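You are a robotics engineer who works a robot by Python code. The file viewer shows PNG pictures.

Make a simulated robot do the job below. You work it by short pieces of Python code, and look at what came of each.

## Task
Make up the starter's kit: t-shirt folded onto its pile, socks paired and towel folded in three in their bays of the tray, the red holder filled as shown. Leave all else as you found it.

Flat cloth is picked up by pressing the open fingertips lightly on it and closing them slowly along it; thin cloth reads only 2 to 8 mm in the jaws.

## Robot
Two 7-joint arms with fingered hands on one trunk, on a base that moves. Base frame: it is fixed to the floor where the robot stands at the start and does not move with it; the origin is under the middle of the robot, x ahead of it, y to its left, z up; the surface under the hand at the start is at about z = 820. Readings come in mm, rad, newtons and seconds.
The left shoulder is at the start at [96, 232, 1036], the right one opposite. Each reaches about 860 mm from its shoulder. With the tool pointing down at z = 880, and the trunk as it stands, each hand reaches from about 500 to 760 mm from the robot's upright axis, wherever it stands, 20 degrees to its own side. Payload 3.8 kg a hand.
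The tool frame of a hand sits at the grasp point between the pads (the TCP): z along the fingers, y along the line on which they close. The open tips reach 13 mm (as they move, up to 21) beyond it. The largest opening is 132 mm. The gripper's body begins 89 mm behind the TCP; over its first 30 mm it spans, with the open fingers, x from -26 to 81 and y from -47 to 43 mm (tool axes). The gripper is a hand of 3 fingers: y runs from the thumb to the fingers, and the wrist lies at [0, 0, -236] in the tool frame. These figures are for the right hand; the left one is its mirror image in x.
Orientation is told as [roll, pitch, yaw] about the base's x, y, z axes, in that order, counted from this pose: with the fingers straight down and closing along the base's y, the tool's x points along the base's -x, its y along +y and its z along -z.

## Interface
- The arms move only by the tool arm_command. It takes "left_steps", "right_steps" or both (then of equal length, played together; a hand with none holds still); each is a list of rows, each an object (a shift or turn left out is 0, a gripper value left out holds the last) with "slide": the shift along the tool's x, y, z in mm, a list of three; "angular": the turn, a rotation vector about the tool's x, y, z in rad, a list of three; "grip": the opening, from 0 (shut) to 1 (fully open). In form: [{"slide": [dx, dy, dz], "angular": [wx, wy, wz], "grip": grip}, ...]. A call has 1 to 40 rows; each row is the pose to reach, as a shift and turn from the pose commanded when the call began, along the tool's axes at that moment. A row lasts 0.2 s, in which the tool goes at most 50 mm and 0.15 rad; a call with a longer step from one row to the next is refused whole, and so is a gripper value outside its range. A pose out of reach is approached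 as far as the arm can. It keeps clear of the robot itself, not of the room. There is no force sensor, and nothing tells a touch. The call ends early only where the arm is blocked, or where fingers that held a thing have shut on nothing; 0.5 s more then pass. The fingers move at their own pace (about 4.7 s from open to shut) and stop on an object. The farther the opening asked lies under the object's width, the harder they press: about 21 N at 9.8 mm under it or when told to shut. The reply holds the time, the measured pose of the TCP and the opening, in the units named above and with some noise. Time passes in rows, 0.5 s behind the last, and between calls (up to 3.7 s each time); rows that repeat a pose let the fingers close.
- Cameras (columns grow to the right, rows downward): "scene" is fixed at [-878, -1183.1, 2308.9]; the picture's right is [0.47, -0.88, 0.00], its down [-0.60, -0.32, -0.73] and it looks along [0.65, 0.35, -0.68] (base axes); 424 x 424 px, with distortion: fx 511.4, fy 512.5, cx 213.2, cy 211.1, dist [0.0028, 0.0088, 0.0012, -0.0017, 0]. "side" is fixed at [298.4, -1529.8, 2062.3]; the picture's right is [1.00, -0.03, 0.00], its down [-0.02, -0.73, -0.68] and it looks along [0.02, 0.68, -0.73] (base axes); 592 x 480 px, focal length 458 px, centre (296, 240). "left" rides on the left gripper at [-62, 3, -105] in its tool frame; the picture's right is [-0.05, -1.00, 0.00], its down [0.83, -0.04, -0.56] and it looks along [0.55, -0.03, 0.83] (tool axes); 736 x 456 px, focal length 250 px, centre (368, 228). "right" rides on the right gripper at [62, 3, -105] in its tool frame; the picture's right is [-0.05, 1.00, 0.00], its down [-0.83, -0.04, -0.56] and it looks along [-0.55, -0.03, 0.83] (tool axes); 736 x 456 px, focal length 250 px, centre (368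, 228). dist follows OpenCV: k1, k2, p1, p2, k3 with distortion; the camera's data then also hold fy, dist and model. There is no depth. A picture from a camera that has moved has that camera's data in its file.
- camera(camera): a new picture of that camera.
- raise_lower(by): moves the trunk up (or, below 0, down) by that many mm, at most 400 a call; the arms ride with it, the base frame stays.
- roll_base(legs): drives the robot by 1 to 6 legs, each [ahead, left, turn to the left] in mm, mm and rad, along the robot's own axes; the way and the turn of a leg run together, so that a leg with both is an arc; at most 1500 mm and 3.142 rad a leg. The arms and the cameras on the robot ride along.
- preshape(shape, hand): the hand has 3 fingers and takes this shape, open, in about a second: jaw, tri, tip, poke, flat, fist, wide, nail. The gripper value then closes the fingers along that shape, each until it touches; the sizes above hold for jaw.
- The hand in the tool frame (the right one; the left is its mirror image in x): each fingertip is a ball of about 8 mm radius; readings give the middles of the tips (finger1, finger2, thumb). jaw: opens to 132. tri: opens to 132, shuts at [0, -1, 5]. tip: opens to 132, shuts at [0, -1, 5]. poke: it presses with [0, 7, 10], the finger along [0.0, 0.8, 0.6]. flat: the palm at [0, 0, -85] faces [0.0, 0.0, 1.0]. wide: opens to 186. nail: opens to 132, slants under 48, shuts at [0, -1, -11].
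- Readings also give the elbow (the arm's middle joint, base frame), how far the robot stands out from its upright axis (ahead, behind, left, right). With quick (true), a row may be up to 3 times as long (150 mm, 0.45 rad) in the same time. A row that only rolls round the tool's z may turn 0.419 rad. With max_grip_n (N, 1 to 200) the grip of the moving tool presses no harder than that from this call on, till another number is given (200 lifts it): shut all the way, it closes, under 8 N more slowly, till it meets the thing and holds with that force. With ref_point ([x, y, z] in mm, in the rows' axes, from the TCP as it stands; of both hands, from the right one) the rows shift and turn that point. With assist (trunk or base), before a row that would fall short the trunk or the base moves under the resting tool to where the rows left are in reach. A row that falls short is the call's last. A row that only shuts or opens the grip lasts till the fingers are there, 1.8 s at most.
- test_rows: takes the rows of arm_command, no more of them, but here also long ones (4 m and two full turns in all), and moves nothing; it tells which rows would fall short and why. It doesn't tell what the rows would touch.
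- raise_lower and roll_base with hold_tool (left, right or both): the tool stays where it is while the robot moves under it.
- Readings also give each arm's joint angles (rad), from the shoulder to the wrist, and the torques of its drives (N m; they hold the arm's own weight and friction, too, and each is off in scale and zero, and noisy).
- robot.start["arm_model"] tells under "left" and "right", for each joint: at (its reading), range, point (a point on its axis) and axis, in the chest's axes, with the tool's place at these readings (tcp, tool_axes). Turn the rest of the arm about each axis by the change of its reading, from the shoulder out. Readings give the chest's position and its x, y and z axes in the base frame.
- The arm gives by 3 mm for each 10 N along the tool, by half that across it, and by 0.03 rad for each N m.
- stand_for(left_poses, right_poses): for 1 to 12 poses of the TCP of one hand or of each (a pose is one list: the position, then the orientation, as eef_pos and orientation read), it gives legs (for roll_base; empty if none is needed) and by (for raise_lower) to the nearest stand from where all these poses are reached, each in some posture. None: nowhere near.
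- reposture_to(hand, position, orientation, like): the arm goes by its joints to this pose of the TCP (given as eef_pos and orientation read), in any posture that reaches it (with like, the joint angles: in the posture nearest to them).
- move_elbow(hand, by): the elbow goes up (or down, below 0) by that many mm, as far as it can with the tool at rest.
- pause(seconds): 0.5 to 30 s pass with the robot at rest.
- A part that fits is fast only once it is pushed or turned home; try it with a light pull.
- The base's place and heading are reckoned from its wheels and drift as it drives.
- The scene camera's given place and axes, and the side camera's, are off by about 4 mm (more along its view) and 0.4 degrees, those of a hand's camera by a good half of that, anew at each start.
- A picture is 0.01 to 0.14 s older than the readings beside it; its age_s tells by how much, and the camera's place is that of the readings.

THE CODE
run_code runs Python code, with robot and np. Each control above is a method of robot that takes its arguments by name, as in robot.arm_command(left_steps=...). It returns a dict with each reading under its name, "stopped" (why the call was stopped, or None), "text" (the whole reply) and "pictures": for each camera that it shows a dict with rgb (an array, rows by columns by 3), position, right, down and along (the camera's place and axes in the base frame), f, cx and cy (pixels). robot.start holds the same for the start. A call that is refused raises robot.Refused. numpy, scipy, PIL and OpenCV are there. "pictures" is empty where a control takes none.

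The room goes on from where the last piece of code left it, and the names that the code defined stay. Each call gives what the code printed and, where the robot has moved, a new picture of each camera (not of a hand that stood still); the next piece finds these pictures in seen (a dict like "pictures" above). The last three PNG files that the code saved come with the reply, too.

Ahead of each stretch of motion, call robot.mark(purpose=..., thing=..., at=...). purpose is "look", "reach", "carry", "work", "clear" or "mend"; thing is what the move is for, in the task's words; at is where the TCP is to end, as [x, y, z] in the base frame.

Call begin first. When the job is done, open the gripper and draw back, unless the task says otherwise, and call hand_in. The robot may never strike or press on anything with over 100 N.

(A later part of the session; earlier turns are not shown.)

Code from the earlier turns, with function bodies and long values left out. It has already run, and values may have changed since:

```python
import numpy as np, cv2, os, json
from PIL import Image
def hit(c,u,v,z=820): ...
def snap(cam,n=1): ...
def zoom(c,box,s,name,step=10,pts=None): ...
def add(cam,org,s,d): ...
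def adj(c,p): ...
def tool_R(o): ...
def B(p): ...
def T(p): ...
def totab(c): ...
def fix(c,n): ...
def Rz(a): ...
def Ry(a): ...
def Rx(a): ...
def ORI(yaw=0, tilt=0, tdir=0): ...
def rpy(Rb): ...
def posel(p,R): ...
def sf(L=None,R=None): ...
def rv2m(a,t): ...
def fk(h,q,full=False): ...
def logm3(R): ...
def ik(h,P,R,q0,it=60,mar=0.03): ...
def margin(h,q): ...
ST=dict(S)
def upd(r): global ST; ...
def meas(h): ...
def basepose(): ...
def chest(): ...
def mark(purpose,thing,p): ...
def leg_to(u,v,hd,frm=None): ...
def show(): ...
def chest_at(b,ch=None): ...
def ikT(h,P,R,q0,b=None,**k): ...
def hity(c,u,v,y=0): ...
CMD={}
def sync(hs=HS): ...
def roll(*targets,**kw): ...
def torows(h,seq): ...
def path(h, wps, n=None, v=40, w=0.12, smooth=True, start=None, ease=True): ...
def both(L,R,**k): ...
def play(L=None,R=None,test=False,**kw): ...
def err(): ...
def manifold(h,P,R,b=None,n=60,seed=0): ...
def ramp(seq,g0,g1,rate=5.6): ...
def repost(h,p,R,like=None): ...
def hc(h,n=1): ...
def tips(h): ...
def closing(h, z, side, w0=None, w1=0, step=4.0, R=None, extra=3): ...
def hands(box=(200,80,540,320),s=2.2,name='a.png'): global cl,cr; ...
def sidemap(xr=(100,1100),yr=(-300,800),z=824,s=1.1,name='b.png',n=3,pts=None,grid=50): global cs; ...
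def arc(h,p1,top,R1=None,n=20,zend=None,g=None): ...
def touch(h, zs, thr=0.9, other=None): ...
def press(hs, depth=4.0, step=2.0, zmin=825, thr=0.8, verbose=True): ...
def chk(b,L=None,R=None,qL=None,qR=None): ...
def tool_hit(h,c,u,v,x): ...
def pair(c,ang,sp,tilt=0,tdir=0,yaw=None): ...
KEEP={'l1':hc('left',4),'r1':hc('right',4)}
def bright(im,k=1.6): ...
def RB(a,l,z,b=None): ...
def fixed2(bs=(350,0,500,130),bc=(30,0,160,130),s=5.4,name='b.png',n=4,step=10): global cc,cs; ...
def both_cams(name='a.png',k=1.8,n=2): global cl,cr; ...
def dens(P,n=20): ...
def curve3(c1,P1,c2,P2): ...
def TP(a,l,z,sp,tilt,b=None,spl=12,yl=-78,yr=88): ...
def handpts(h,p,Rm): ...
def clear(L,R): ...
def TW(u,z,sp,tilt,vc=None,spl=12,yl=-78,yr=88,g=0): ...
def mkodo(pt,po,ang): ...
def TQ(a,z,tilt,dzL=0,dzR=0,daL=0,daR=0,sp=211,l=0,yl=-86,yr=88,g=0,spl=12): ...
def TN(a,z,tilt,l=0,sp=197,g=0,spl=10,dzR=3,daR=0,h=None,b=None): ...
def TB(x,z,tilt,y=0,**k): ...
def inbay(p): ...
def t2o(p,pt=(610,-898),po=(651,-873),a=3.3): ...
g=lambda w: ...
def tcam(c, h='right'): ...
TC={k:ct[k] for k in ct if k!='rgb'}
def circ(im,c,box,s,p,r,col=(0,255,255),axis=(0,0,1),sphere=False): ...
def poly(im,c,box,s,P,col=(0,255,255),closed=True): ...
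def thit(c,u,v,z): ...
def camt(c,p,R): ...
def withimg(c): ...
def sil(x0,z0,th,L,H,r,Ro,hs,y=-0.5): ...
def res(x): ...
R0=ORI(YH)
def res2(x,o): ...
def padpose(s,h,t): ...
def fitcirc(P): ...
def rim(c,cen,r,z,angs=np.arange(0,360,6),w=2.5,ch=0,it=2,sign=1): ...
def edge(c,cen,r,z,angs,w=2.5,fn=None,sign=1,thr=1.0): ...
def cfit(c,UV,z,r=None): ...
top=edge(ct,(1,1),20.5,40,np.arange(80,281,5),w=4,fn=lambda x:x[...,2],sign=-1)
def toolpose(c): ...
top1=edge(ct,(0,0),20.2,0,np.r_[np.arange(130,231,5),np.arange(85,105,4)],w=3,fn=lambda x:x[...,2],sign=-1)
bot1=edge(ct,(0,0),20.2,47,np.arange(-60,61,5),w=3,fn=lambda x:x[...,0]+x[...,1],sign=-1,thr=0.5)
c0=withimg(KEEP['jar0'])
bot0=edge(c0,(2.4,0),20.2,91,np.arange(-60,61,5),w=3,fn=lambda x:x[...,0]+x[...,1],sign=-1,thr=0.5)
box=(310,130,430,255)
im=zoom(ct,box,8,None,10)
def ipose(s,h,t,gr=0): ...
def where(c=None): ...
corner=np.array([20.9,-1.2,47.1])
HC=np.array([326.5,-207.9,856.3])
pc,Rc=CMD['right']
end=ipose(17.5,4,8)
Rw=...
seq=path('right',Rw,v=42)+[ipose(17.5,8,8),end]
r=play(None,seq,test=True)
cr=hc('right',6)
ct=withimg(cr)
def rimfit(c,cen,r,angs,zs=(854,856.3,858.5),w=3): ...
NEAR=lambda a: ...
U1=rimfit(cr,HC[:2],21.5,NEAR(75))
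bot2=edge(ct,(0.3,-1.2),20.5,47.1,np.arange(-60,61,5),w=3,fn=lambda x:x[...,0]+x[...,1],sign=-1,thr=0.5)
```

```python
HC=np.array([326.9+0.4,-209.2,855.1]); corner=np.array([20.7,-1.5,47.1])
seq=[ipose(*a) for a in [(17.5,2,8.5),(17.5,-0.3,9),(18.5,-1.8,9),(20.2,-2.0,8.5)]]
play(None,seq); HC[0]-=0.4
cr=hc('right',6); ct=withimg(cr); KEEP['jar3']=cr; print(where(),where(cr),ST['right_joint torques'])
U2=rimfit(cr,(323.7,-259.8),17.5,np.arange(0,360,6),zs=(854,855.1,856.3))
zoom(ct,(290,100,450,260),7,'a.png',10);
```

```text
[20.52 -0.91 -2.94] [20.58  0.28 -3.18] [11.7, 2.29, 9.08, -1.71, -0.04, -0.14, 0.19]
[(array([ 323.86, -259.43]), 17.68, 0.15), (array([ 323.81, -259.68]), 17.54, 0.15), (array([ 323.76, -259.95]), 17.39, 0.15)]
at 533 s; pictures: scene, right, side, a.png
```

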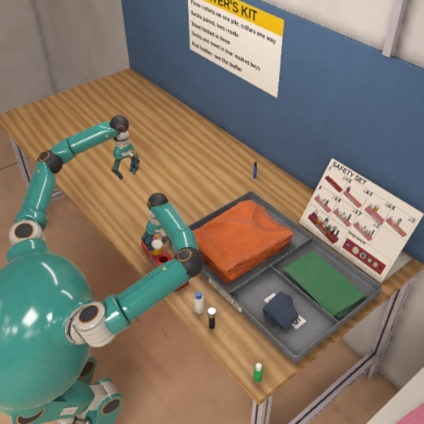

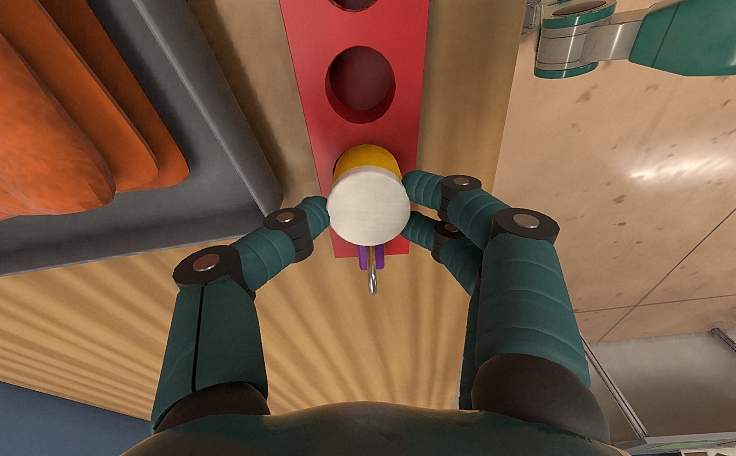

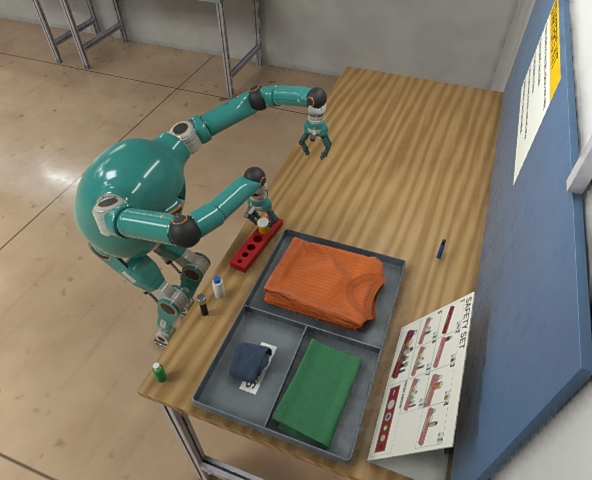

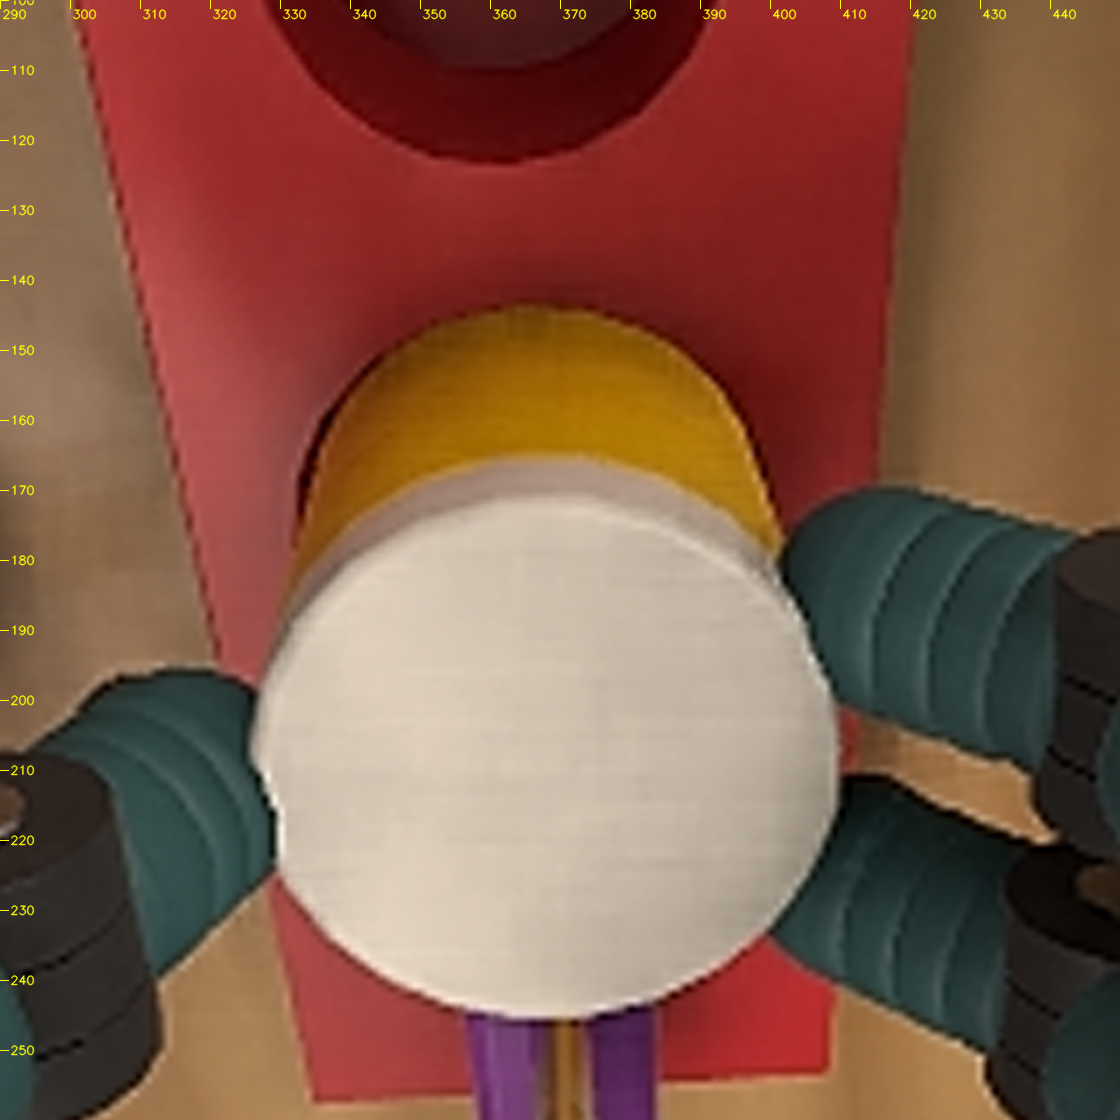

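```python
print(tcam(cr)['position'])
TC['position']=np.array([61.1,3.9,-104.5]); corner=np.array([20.7,-0.3,47.1]); HC=np.array([326.9-0.3,-209.2,855.1])
print(CMD['right'][0],ipose(20.2,-2,8.5)[0])
seq=[ipose(*a) for a in [(20.6,-2.2,6.5),(20.8,-2.6,4),(20.8,-3.5,2),(20.7,-5.5,0.5),(20.5,-9,0),(20.4,-13,0)]]
play(None,seq); HC[0]+=0.3
cr=hc('right',6); ct=withimg(cr); KEEP['jar4']=cr; print(where(),where(cr),ST['right_joint torques'])
U2=rimfit(cr,(323.7,-259.8),17.5,np.arange(0,360,6),zs=(854,855.1,856.3))
zoom(ct,(290,100,450,260),7,'a.png',10);
```

```text
[  61.2506856     3.79439366 -104.36213916]
[ 325.33703928 -215.76826564  902.74230197] [ 325.83411614 -215.85197341  902.74230197]
[ 21.13  -0.37 -13.72] [ 21.13  -0.59 -13.59] [11.39, 2.87, 8.32, -1.4, -0.2, -0.16, 0.27]
[(array([ 323.93, -259.73]), 17.67, 0.08), (array([ 323.89, -259.81]), 17.53, 0.08), (array([ 323.85, -259.9 ]), 17.37, 0.08)]
at 535 s; pictures: scene, right, side, a.png
```

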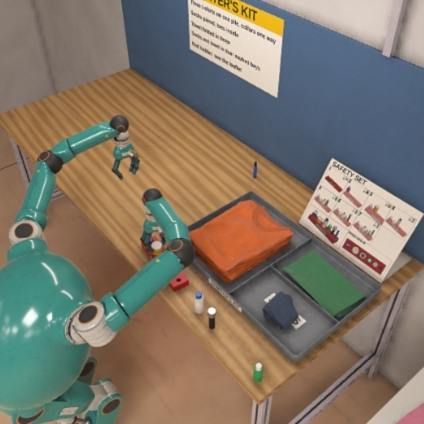

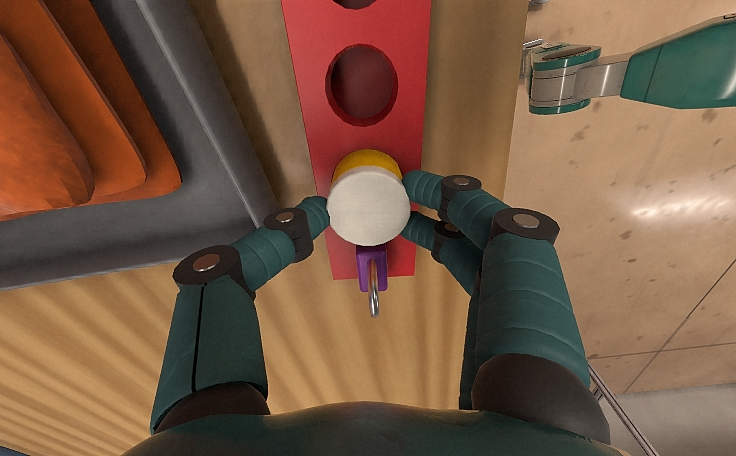

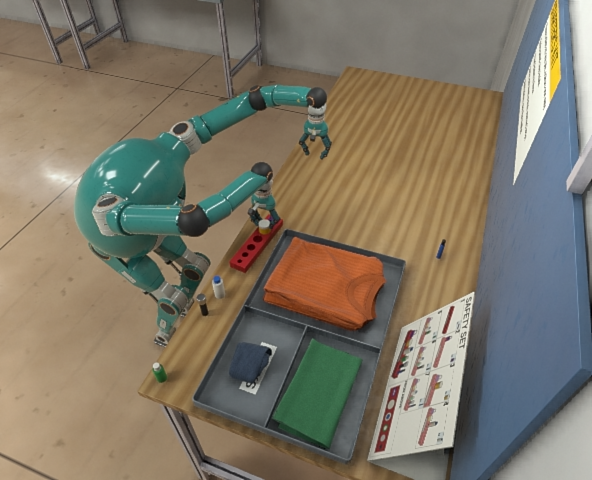

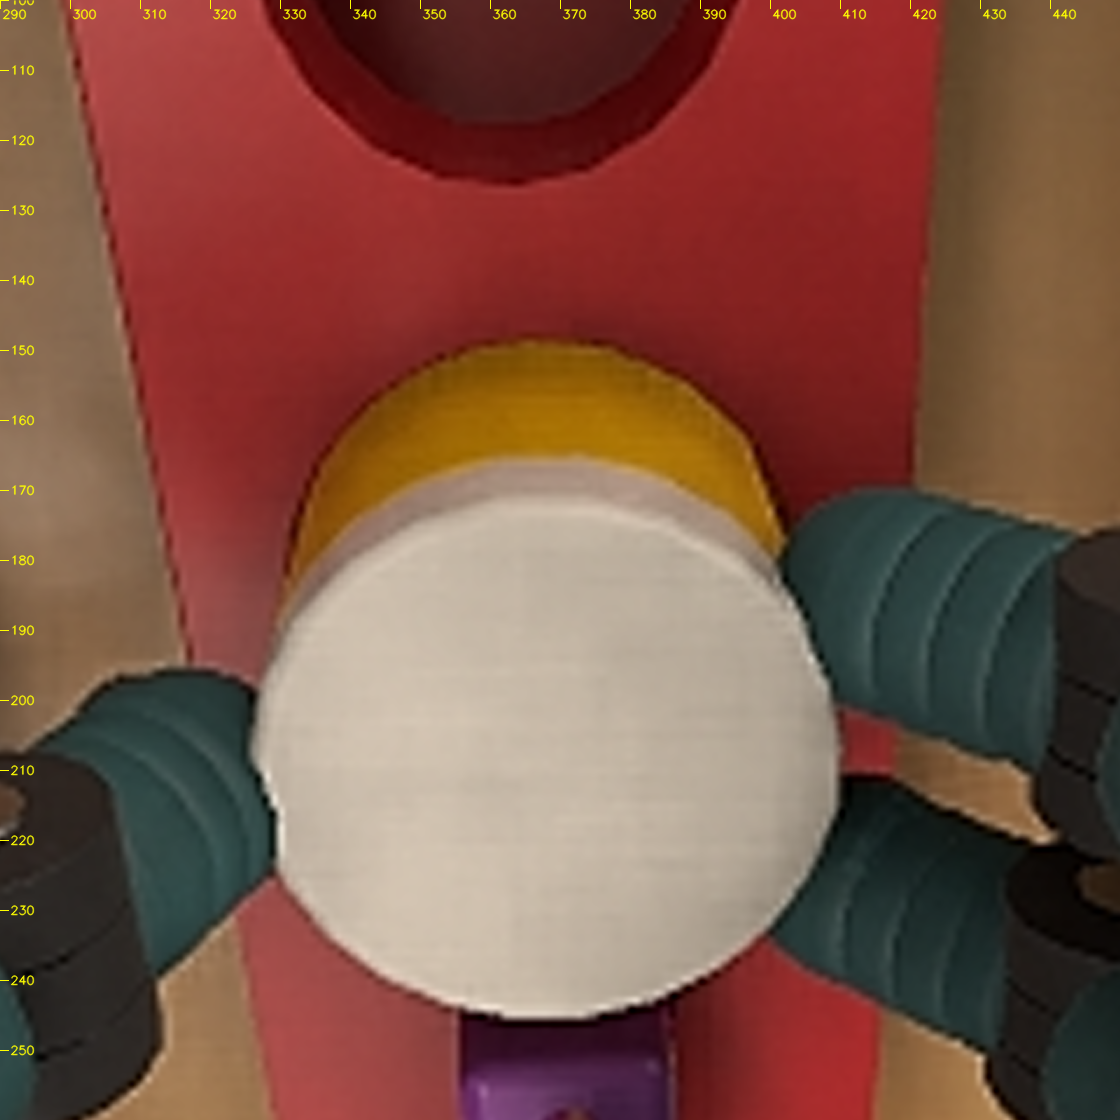

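```python
for z in (829,831,833): 
    P=hit(cr,362.5,117.6,z); print(z,P.round(1),np.linalg.norm(P[:2]-np.array([323.9,-259.8])).round(2))
HC[0]-=0.4
seq=[ipose(20,-17,0),ipose(20,-21,0),ipose(20,-23.5,0),ipose(20,-24.5,0)]
play(None,seq); HC[0]+=0.4
cr=hc('right',4); ct=withimg(cr); KEEP['jar5']=cr; print(where(),where(cr),ST['right_joint torques'])
zoom(ct,(290,100,450,260),5,'a.png',10);
```

```text
829 [ 326.1 -242.2  829. ] 17.74
831 [ 326.  -242.5  831. ] 17.39
833 [ 325.9 -242.9  833. ] 17.04
[ 19.96   0.26 -22.86] [ 19.68  -0.04 -23.  ] [9.74, 2.18, 6.58, -1.33, -0.23, -0.14, 0.29]
at 536 s; pictures: scene, right, side, a.png
```

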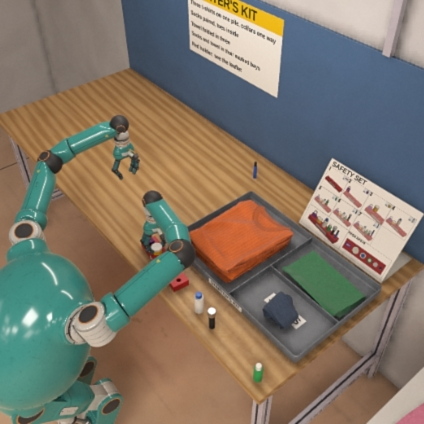

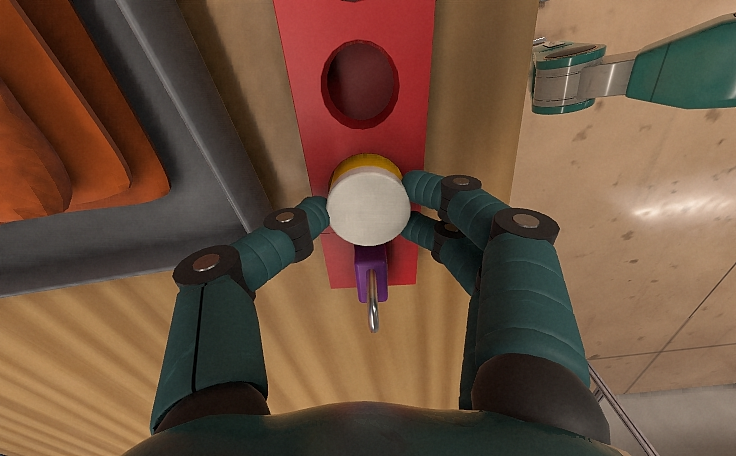

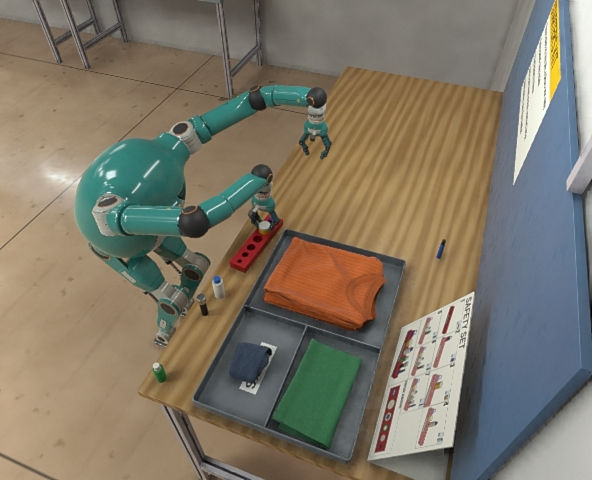

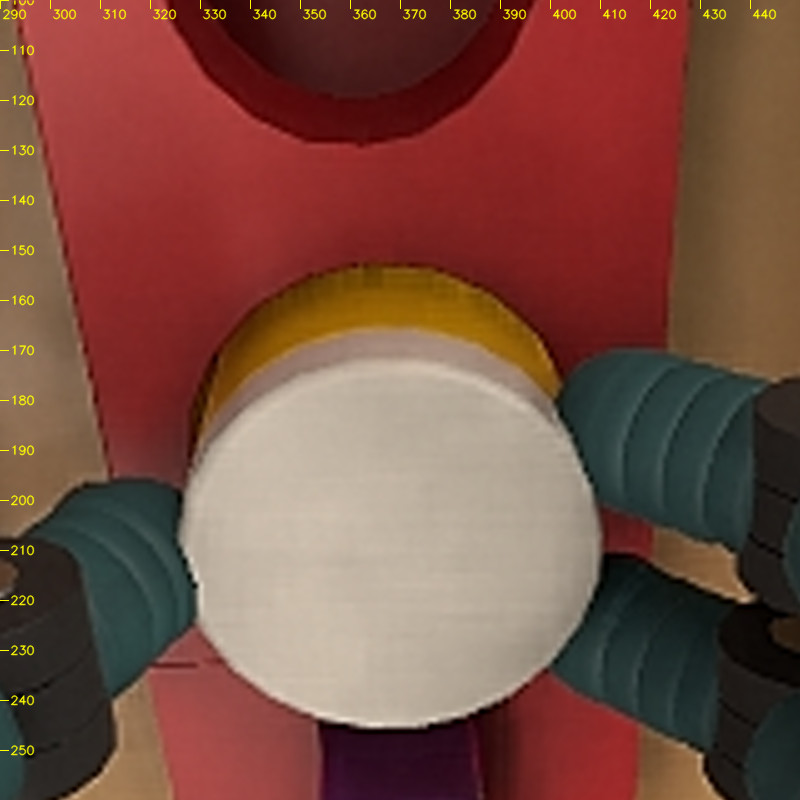

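```python
pc,Rc=CMD['right']
mark('clear','yellow jar',pc+np.array([0,0,30]))
seq=[(pc+np.array([0,0,0.8]),Rc,g(42)),(pc+np.array([0,0,1.5]),Rc,g(47))]
s2=path('right',[(pc+np.array([0,-2,30]),Rc,g(50)),((320,-330,945),R0,g(50)),((314.5,-513.5,945),R0,g(50))],start=seq[-1],v=42)
r=play(None,seq+s2,test=True)
if 'every row' in r['text']:
    mark('reach','white bottle',(314.5,-513.5,890))
    play(None,seq+s2); show()
    cr=hc('right',6); ct=withimg(cr); KEEP['wb0']=cr; print(toolpose(cr)[0])
    zoom(ct,(290,80,450,250),7,'a.png',10);
```

```text
TEST 13 rows: every row is in reach
right fingertips at the last pose, as now bent (base frame): [[65.0, -595.0, 940.0], [77.0, -574.0, 940.0], [116.0, -607.0, 942.0]]
t 539.2 base [-165.4 -294.3    4.4] stopped None
  left [ 385.6  110.  1000.4] z [ 0. -0. -1.] y [0.99 0.17 0.  ] w 41.4 q [ 2.22  1.35 -1.25  1.25 -1.39  1.9  -2.6 ]
  right [ 316.4 -513.2  944.7] z [-0.01 -0.   -1.  ] y [-1.    0.07  0.01] w 49.7 q [ 2.32  1.52 -1.44  1.96 -1.2   1.65  1.11]
[ 316.67227388 -513.47953124  944.61017364]
at 539 s; pictures: scene, right, side, a.png
```

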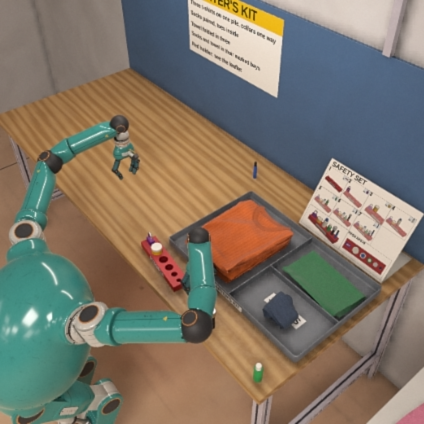

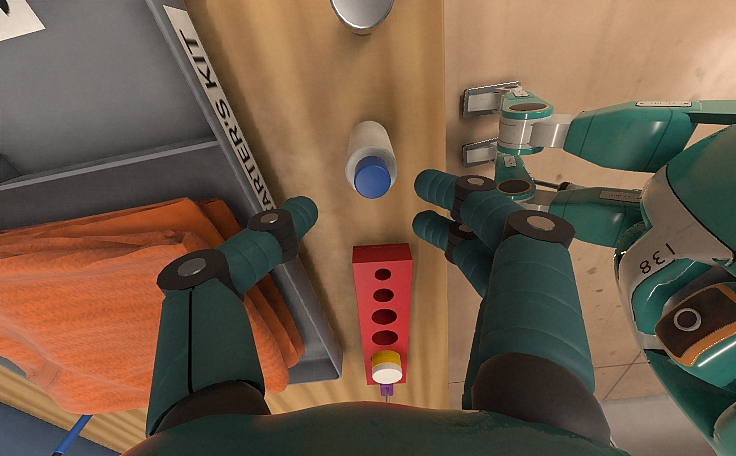

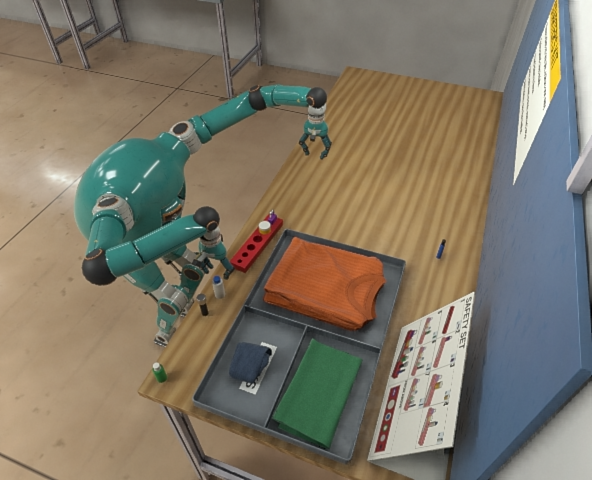

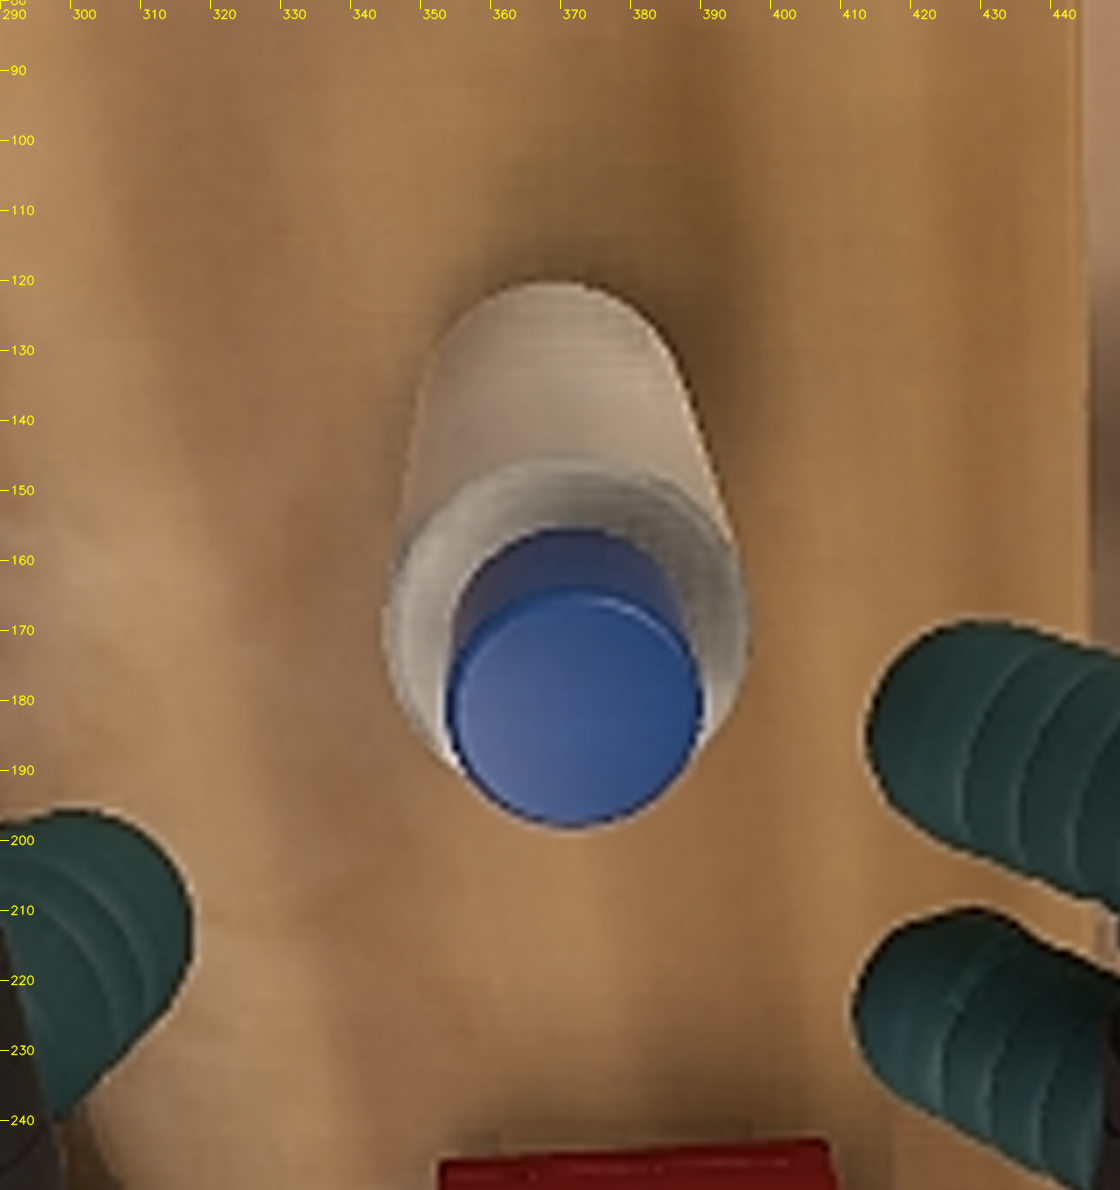

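```python
cr=hc('right',6); KEEP['wb0']=cr
def pts_fit(c,UV,zs,r=None):
    for z in zs: print('  z',z,cfit(c,np.array(UV,float),z,r))
print('foot'); pts_fit(cr,[(351,133),(354.5,127),(360,122.5),(369,120.2),(377,121.7),(383,126),(387,133)],(823,826,829))
print('cap'); pts_fit(cr,[(353.5,181),(357,191),(364,196.8),(372,198.4),(380,196.3),(387,190),(390.6,180),(386,169.5),(372,164),(358,170)],(910,913,916))
print('shoulder'); pts_fit(cr,[(344.5,170),(348,182),(354,189),(397.2,168),(395,179),(390,186.5),(371,145.2),(355,150),(388,150)],(892,896,900))
print('torch head'); pts_fit(cr,[(331,2),(336,14),(347,25),(362,30),(377,26),(389,14),(394,2)],(913,916,919))
print('torch foot'); pts_fit(cr,[(349,28),(355,33),(363,35),(371,32.5),(375,28)],(826,),10.5)
zoom(cr,(310,0,420,60),10,'a.png',10);
```

```text
foot
  z 823 (array([ 314.21, -516.07]), 16.9, 0.07)
  z 826 (array([ 314.15, -516.84]), 16.67, 0.07)
  z 829 (array([ 314.09, -517.61]), 16.45, 0.07)
cap
  z 910 (array([ 313.43, -514.53]), 10.93, 0.13)
  z 913 (array([ 313.34, -515.81]), 10.69, 0.13)
  z 916 (array([ 313.26, -517.1 ]), 10.46, 0.12)
shoulder
  z 892 (array([ 313.82, -514.27]), 17.1, 0.17)
  z 896 (array([ 313.71, -515.8 ]), 16.67, 0.17)
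  z 900 (array([ 313.59, -517.32]), 16.23, 0.16)
torch head
  z 913 (array([ 308.01, -598.92]), 13.75, 0.09)
  z 916 (array([ 308.04, -598.37]), 13.45, 0.09)
  z 919 (array([ 308.08, -597.82]), 13.14, 0.08)
torch foot
  z 826 (array([ 309.11, -599.79]), 10.5, 0.38)
at 539 s; pictures: a.png
```

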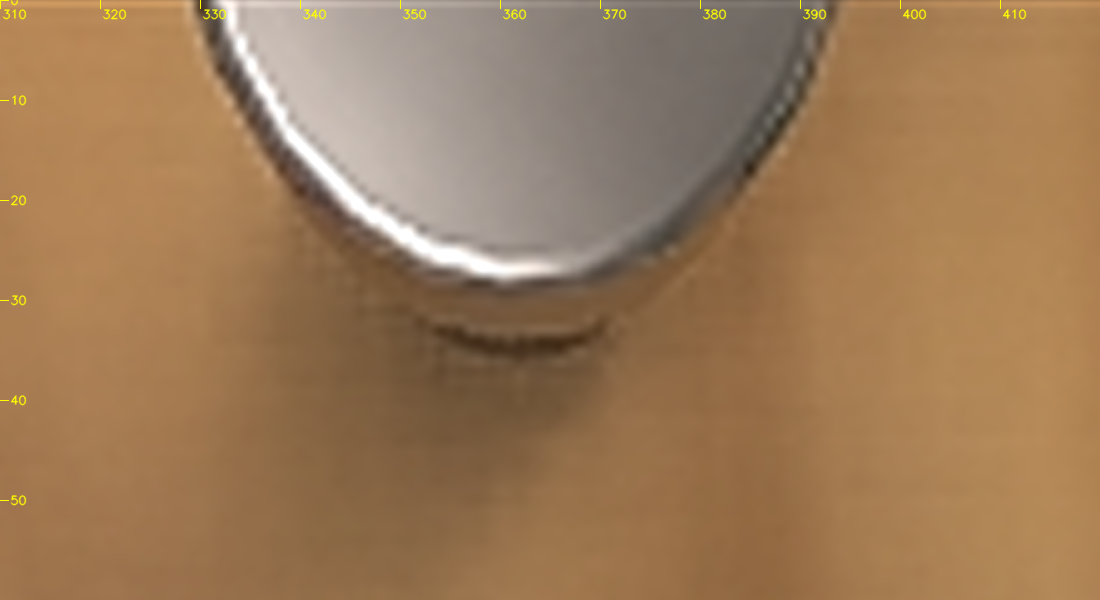

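```python
def grab(name,cen,z,wd,Rg=None,comp=(0,0),off=(0.3,0.6),force=18,w0=None):
    Rg=R0 if Rg is None else Rg
    tg=np.r_[cen,z]-Rg@np.array([off[0],off[1],0])+np.r_[comp,0]
    pc=CMD['right'][0]
    seq=path('right',[((tg[0],tg[1],(pc[2]+z)/2),Rg,None),(tg,Rg,g(wd+10))],v=20)
    seq+=[(tg,Rg,g(wd+4.5))]+[(tg,Rg,0)]*2
    mark('reach',name,tg)
    r=play(None,seq,max_grip_n=force); show(); print(ST['right_fingertips'],tg)
grab('white bottle',(313.8,-516.8),888.5,33,comp=(-1.7,0))
cr=hc('right',6); ct=withimg(cr); KEEP['wb1']=cr; print(toolpose(cr)[0])
zoom(ct,(290,110,450,280),7,'a.png',10);
```

```text
t 542.2 base [-165.4 -294.4    4.4] stopped None
  left [ 385.6  109.9 1000.4] z [ 0. -0. -1.] y [0.99 0.17 0.  ] w 41.4 q [ 2.22  1.35 -1.25  1.25 -1.39  1.9  -2.6 ]
  right [ 313.9 -516.4  888.1] z [-0.01 -0.   -1.  ] y [-1.    0.07  0.01] w 25.9 q [ 2.2   1.53 -1.47  2.04 -1.29  1.53  1.12]
[[12.6, 21.6, 4.6], [-12.7, 20.5, 5.7], [0.5, -20.3, 4.1]] [ 312.71946537 -516.54258467  888.5       ]
[ 314.20436034 -516.42926648  888.0699142 ]
at 542 s; pictures: scene, right, side, a.png
```

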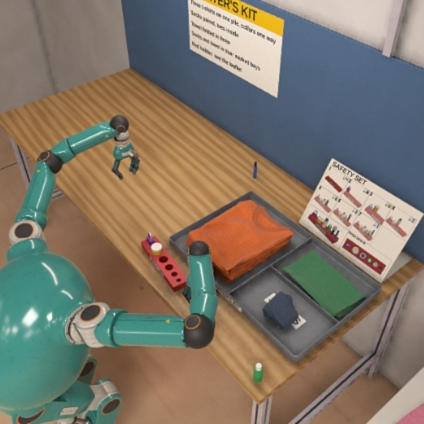

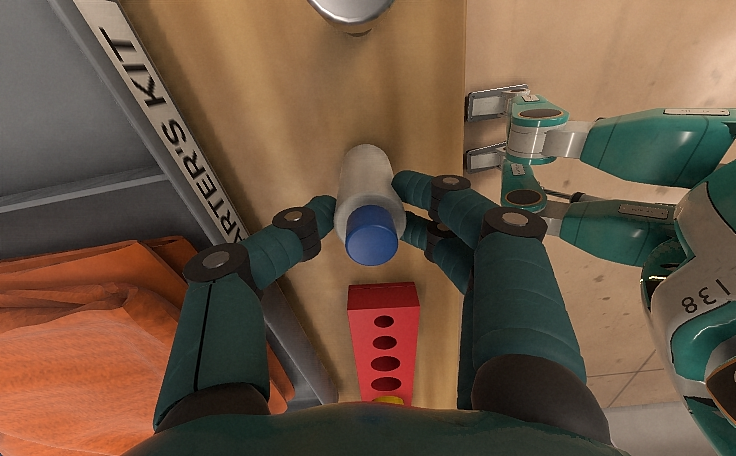

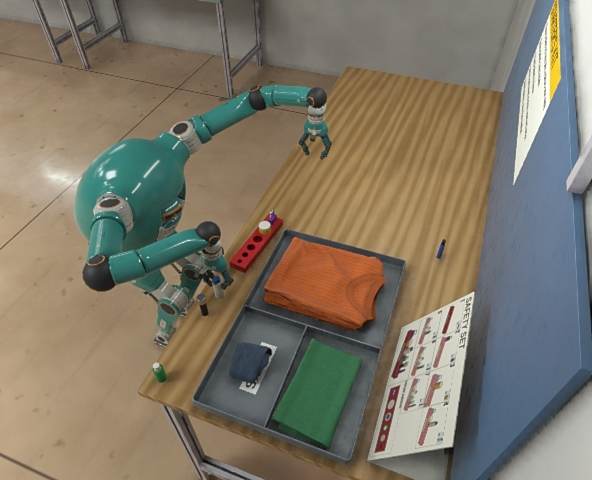

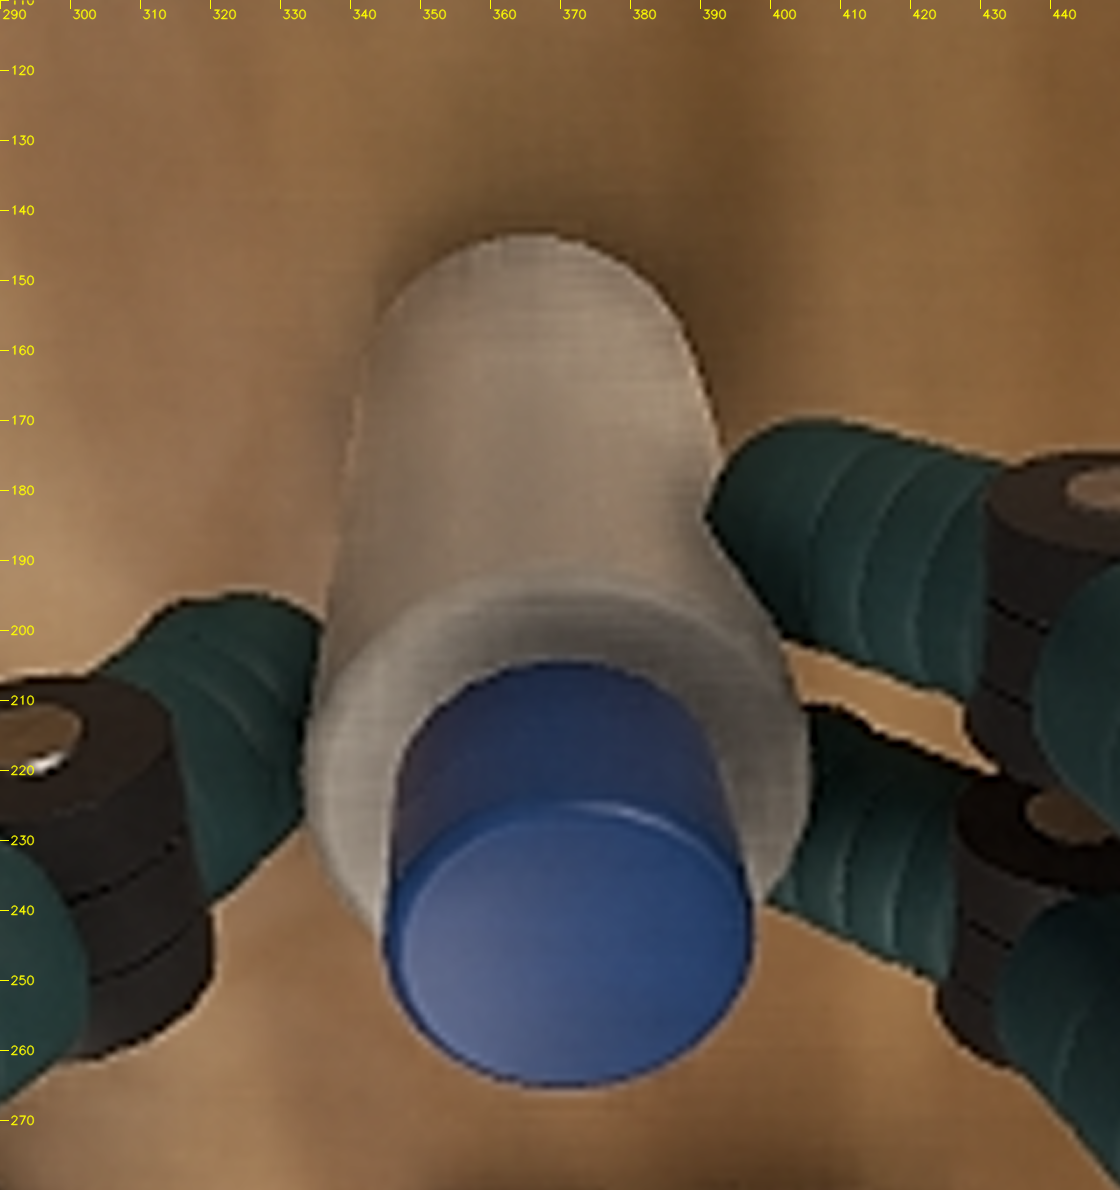

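```python
pts_fit(ct,[(344,156),(349,149.5),(356,145),(365,143.2),(374,144.8),(382,149.5),(387,156)],(62.1,))
pts_fit(ct,[(344.6,245),(349,256),(359,263.5),(371,266),(383,263),(393,255),(398,243)],(-27.4,))
foot=cfit(ct,np.array([(344,156),(349,149.5),(356,145),(365,143.2),(374,144.8),(382,149.5),(387,156)]),62.1,16.5); print(foot)
corner=np.array([foot[0][0]+16.5,foot[0][1],62.1]); HC=np.array([323.8,-259.9,855.1])
pc,Rc=CMD['right']
end=ipose(14,4,10)
Rw=[((pc[0]+1,pc[1]+4,925),R0,0),((318,-440,955),R0@Ry(-4),0),(end[0]+np.array([0,-22,30]),end[1],0),(end[0]+np.array([0,-2,10]),end[1],0)]
seq=path('right',Rw,v=40)+[ipose(14,8,10),end]
r=play(None,seq,test=True)
if 'every row' in r['text']:
    mark('carry','white bottle',ipose(16.5,-23,0)[0])
    play(None,seq); show()
    cr=hc('right',6); ct=withimg(cr); KEEP['wb2']=cr; print(where(),where(cr))
    zoom(ct,(290,100,450,280),7,'a.png',10);
```

```text
z 62.1 (array([-0.04, -1.18]), 16.57, 0.02)
  z -27.4 (array([1.33, 1.83]), 10.27, 0.18)
(array([ 0.05, -1.17]), 16.5, 0.03)
TEST 12 rows: every row is in reach
right fingertips at the last pose, as now bent (base frame): [[171.0, -372.0, 916.0], [181.0, -351.0, 920.0], [213.0, -381.0, 919.0]]
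t 544.9 base [-165.4 -294.4    4.4] stopped None
  left [ 385.7  109.9 1000.4] z [ 0.  0. -1.] y [0.99 0.17 0.  ] w 41.4 q [ 2.22  1.35 -1.25  1.25 -1.39  1.9  -2.6 ]
  right [ 322.8 -268.2  922.1] z [ 0.01  0.17 -0.99] y [-1.    0.06 -0.  ] w 25.9 q [ 2.34  0.94 -1.43  1.76 -1.22  1.39  1.47]
[14.13 -0.89  2.99] [14.1  -1.19  3.06]
at 545 s; pictures: scene, right, side, a.png
```

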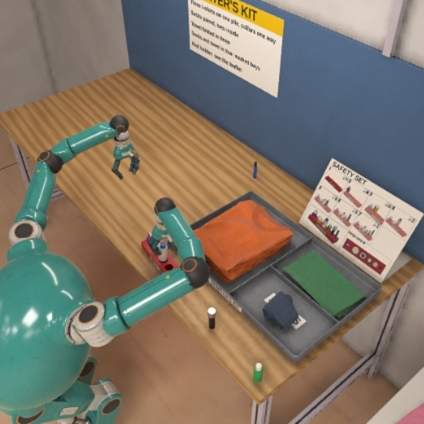

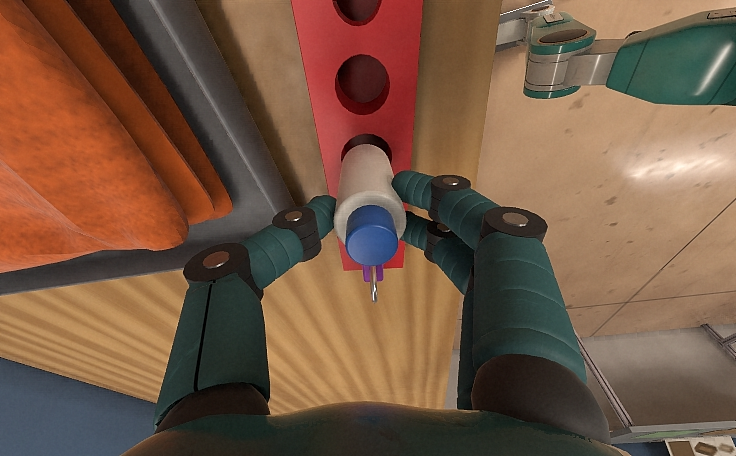

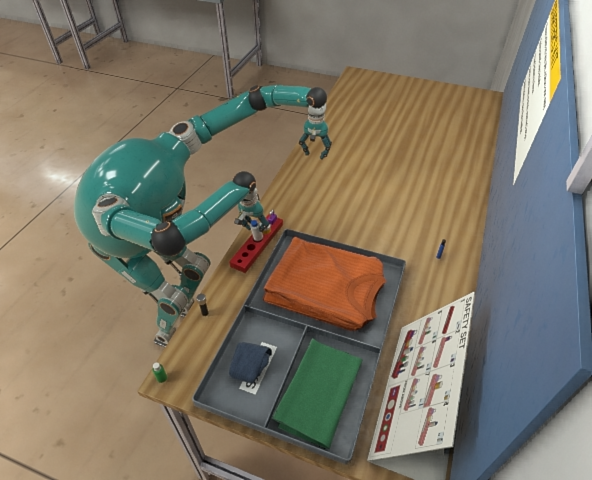

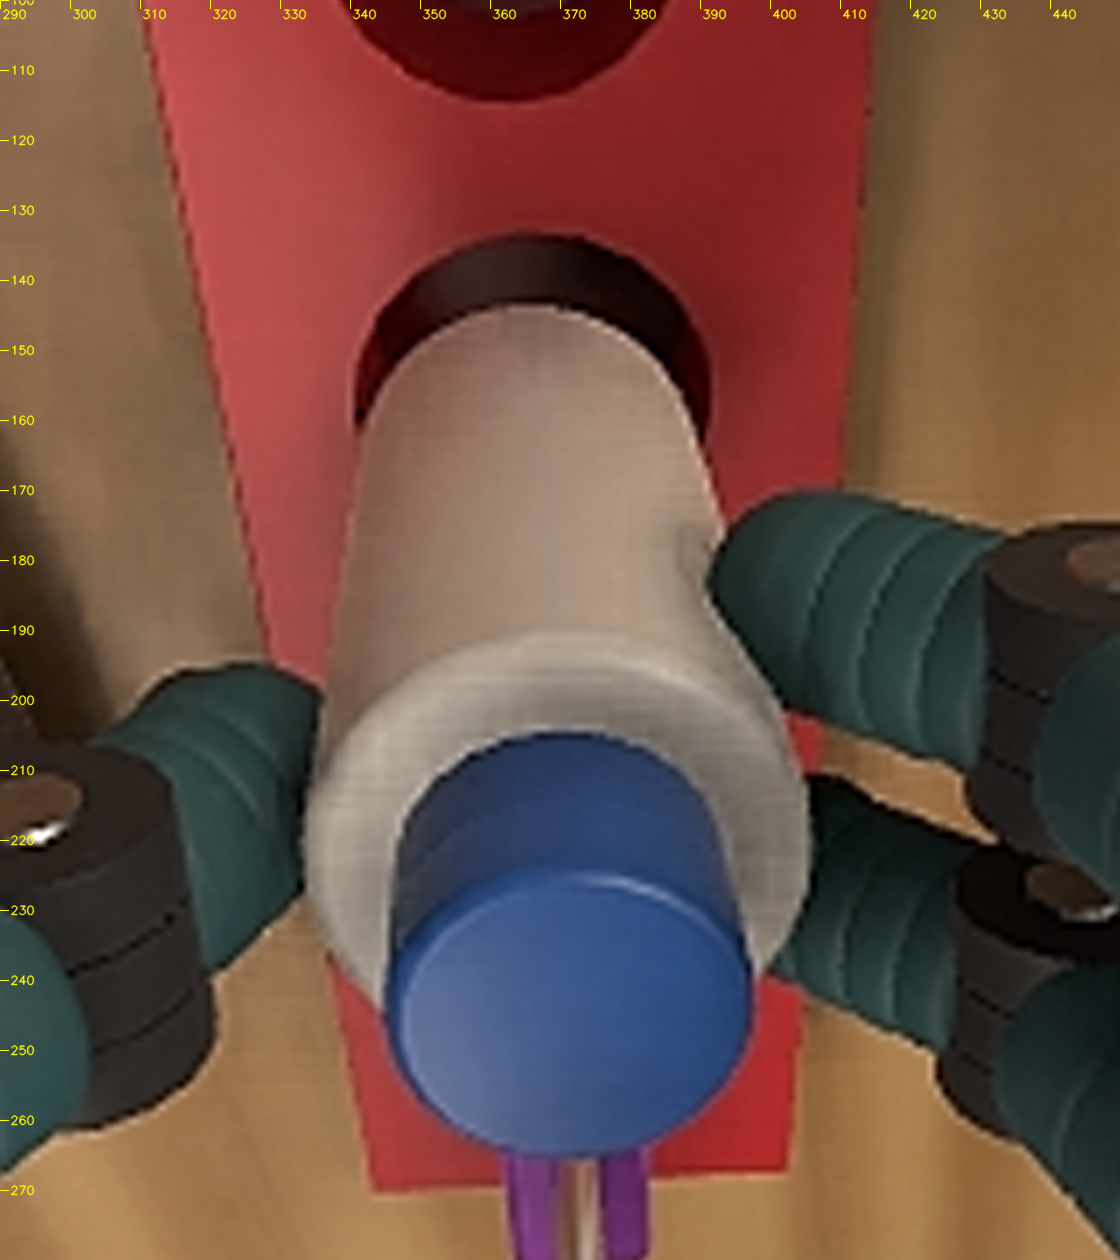

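```python
cr=hc('right',6); ct=withimg(cr); print(where(cr))
U1=rimfit(cr,HC[:2],17.5,NEAR(80),zs=(854,855.1,856.3)); U2=rimfit(cr,(320.7,-305),15.5,np.arange(0,360,6),zs=(854,855.1,856.3),w=4)
print(cfit(cr,U1,855.1,17.5))
print('end width',np.linalg.norm(hit(cr,343.3,270.3,855.1)-hit(cr,402.6,267,855.1)))
```

```text
[14.1  -1.19  3.06]
[(array([ 324.17, -260.97]), 17.82, 0.1), (array([ 324.1 , -261.56]), 17.7, 0.1), (array([ 324.03, -262.19]), 17.57, 0.1)]
[(array([ 321.29, -306.13]), 15.67, 0.12), (array([ 321.24, -306.41]), 15.56, 0.12), (array([ 321.19, -306.7 ]), 15.44, 0.12)]
(array([ 324.07, -261.81]), 17.5, 0.13)
end width 61.809816818506604
at 545 s; pictures: none, as the robot has not moved
```

```python
RXF=0; COMP=np.zeros(3)
def ipose(s,h,t,gr=0):
    Rr=R0@Ry(-t)@Rx(RXF); return (HC+COMP+R0[:,0]*s+np.array([0,0,h])-Rr@corner,Rr,gr)
HC=np.array([324.07,-261.75,855.5]); RXF=-1.3; COMP=np.array([-0.7,0,0.8])
print(np.round(Rx(RXF)@np.array([0,-0.024,1]),3))
seq=[ipose(*a) for a in [(14,2.5,10),(14,0,10.5),(14.8,-2,10.5),(16.2,-2.6,10)]]
play(None,seq)
cr=hc('right',6); ct=withimg(cr); KEEP['wb3']=cr; print(where(),where(cr),ST['right_joint torques'])
U2=rimfit(cr,(321.2,-306.5),15.5,np.arange(0,360,6),zs=(855.1,))
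zoom(ct,(290,100,450,280),7,'a.png',10);
```

```text
[ 0.    -0.001  1.   ]
[16.68  0.47 -2.31] [16.56  0.43 -2.41] [9.95, 2.6, 9.0, -1.56, -0.11, -0.32, 0.24]
[(array([ 320.94, -306.01]), 15.58, 0.13)]
at 546 s; pictures: scene, right, side, a.png
```

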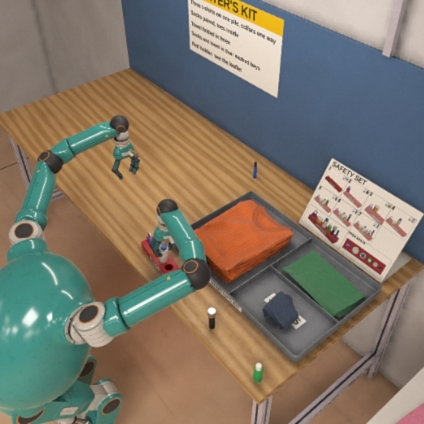

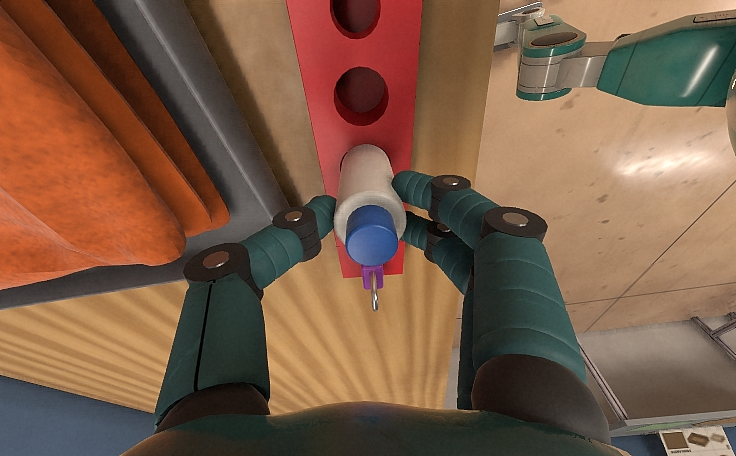

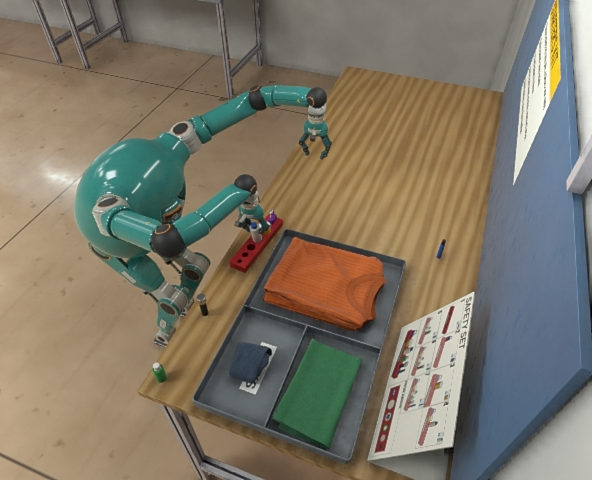

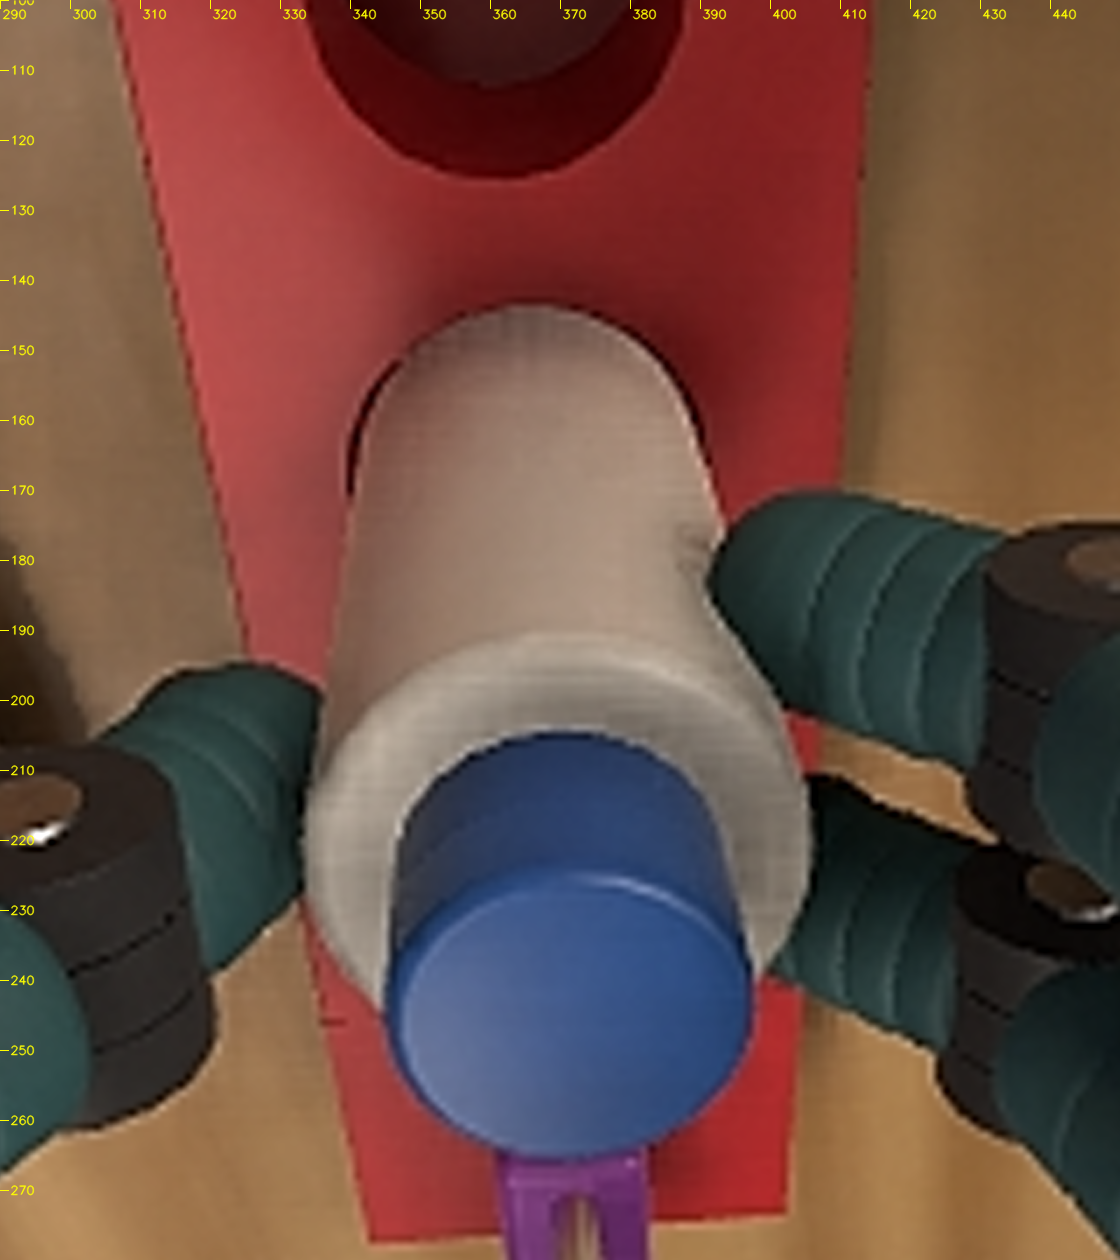

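```python
COMP=np.array([-0.45,0,0.6])
seq=[ipose(*a) for a in [(16.5,-2.8,8),(16.6,-3,5.5),(16.6,-3.6,3),(16.5,-5,1),(16.3,-8,0),(16.1,-12,0)]]
play(None,seq)
cr=hc('right',6); ct=withimg(cr); KEEP['wb4']=cr; print(where(),where(cr),ST['right_joint torques'])
U2=rimfit(cr,(321.2,-306.5),15.5,np.arange(0,360,6),zs=(855.1,))
d=np.abs(cr['rgb'][205:265,350:395].astype(int)-KEEP['wb3']['rgb'][205:265,350:395]).mean(); print(d)
zoom(ct,(290,100,450,280),5,'a.png',10);
```

```text
[ 16.45  -0.55 -12.41] [ 16.29  -0.31 -12.14] [11.06, 2.41, 8.73, -1.92, -0.14, -0.11, 0.24]
[(array([ 321.06, -305.58]), 15.62, 0.15)]
10.086296296296297
at 548 s; pictures: scene, right, side, a.png
```

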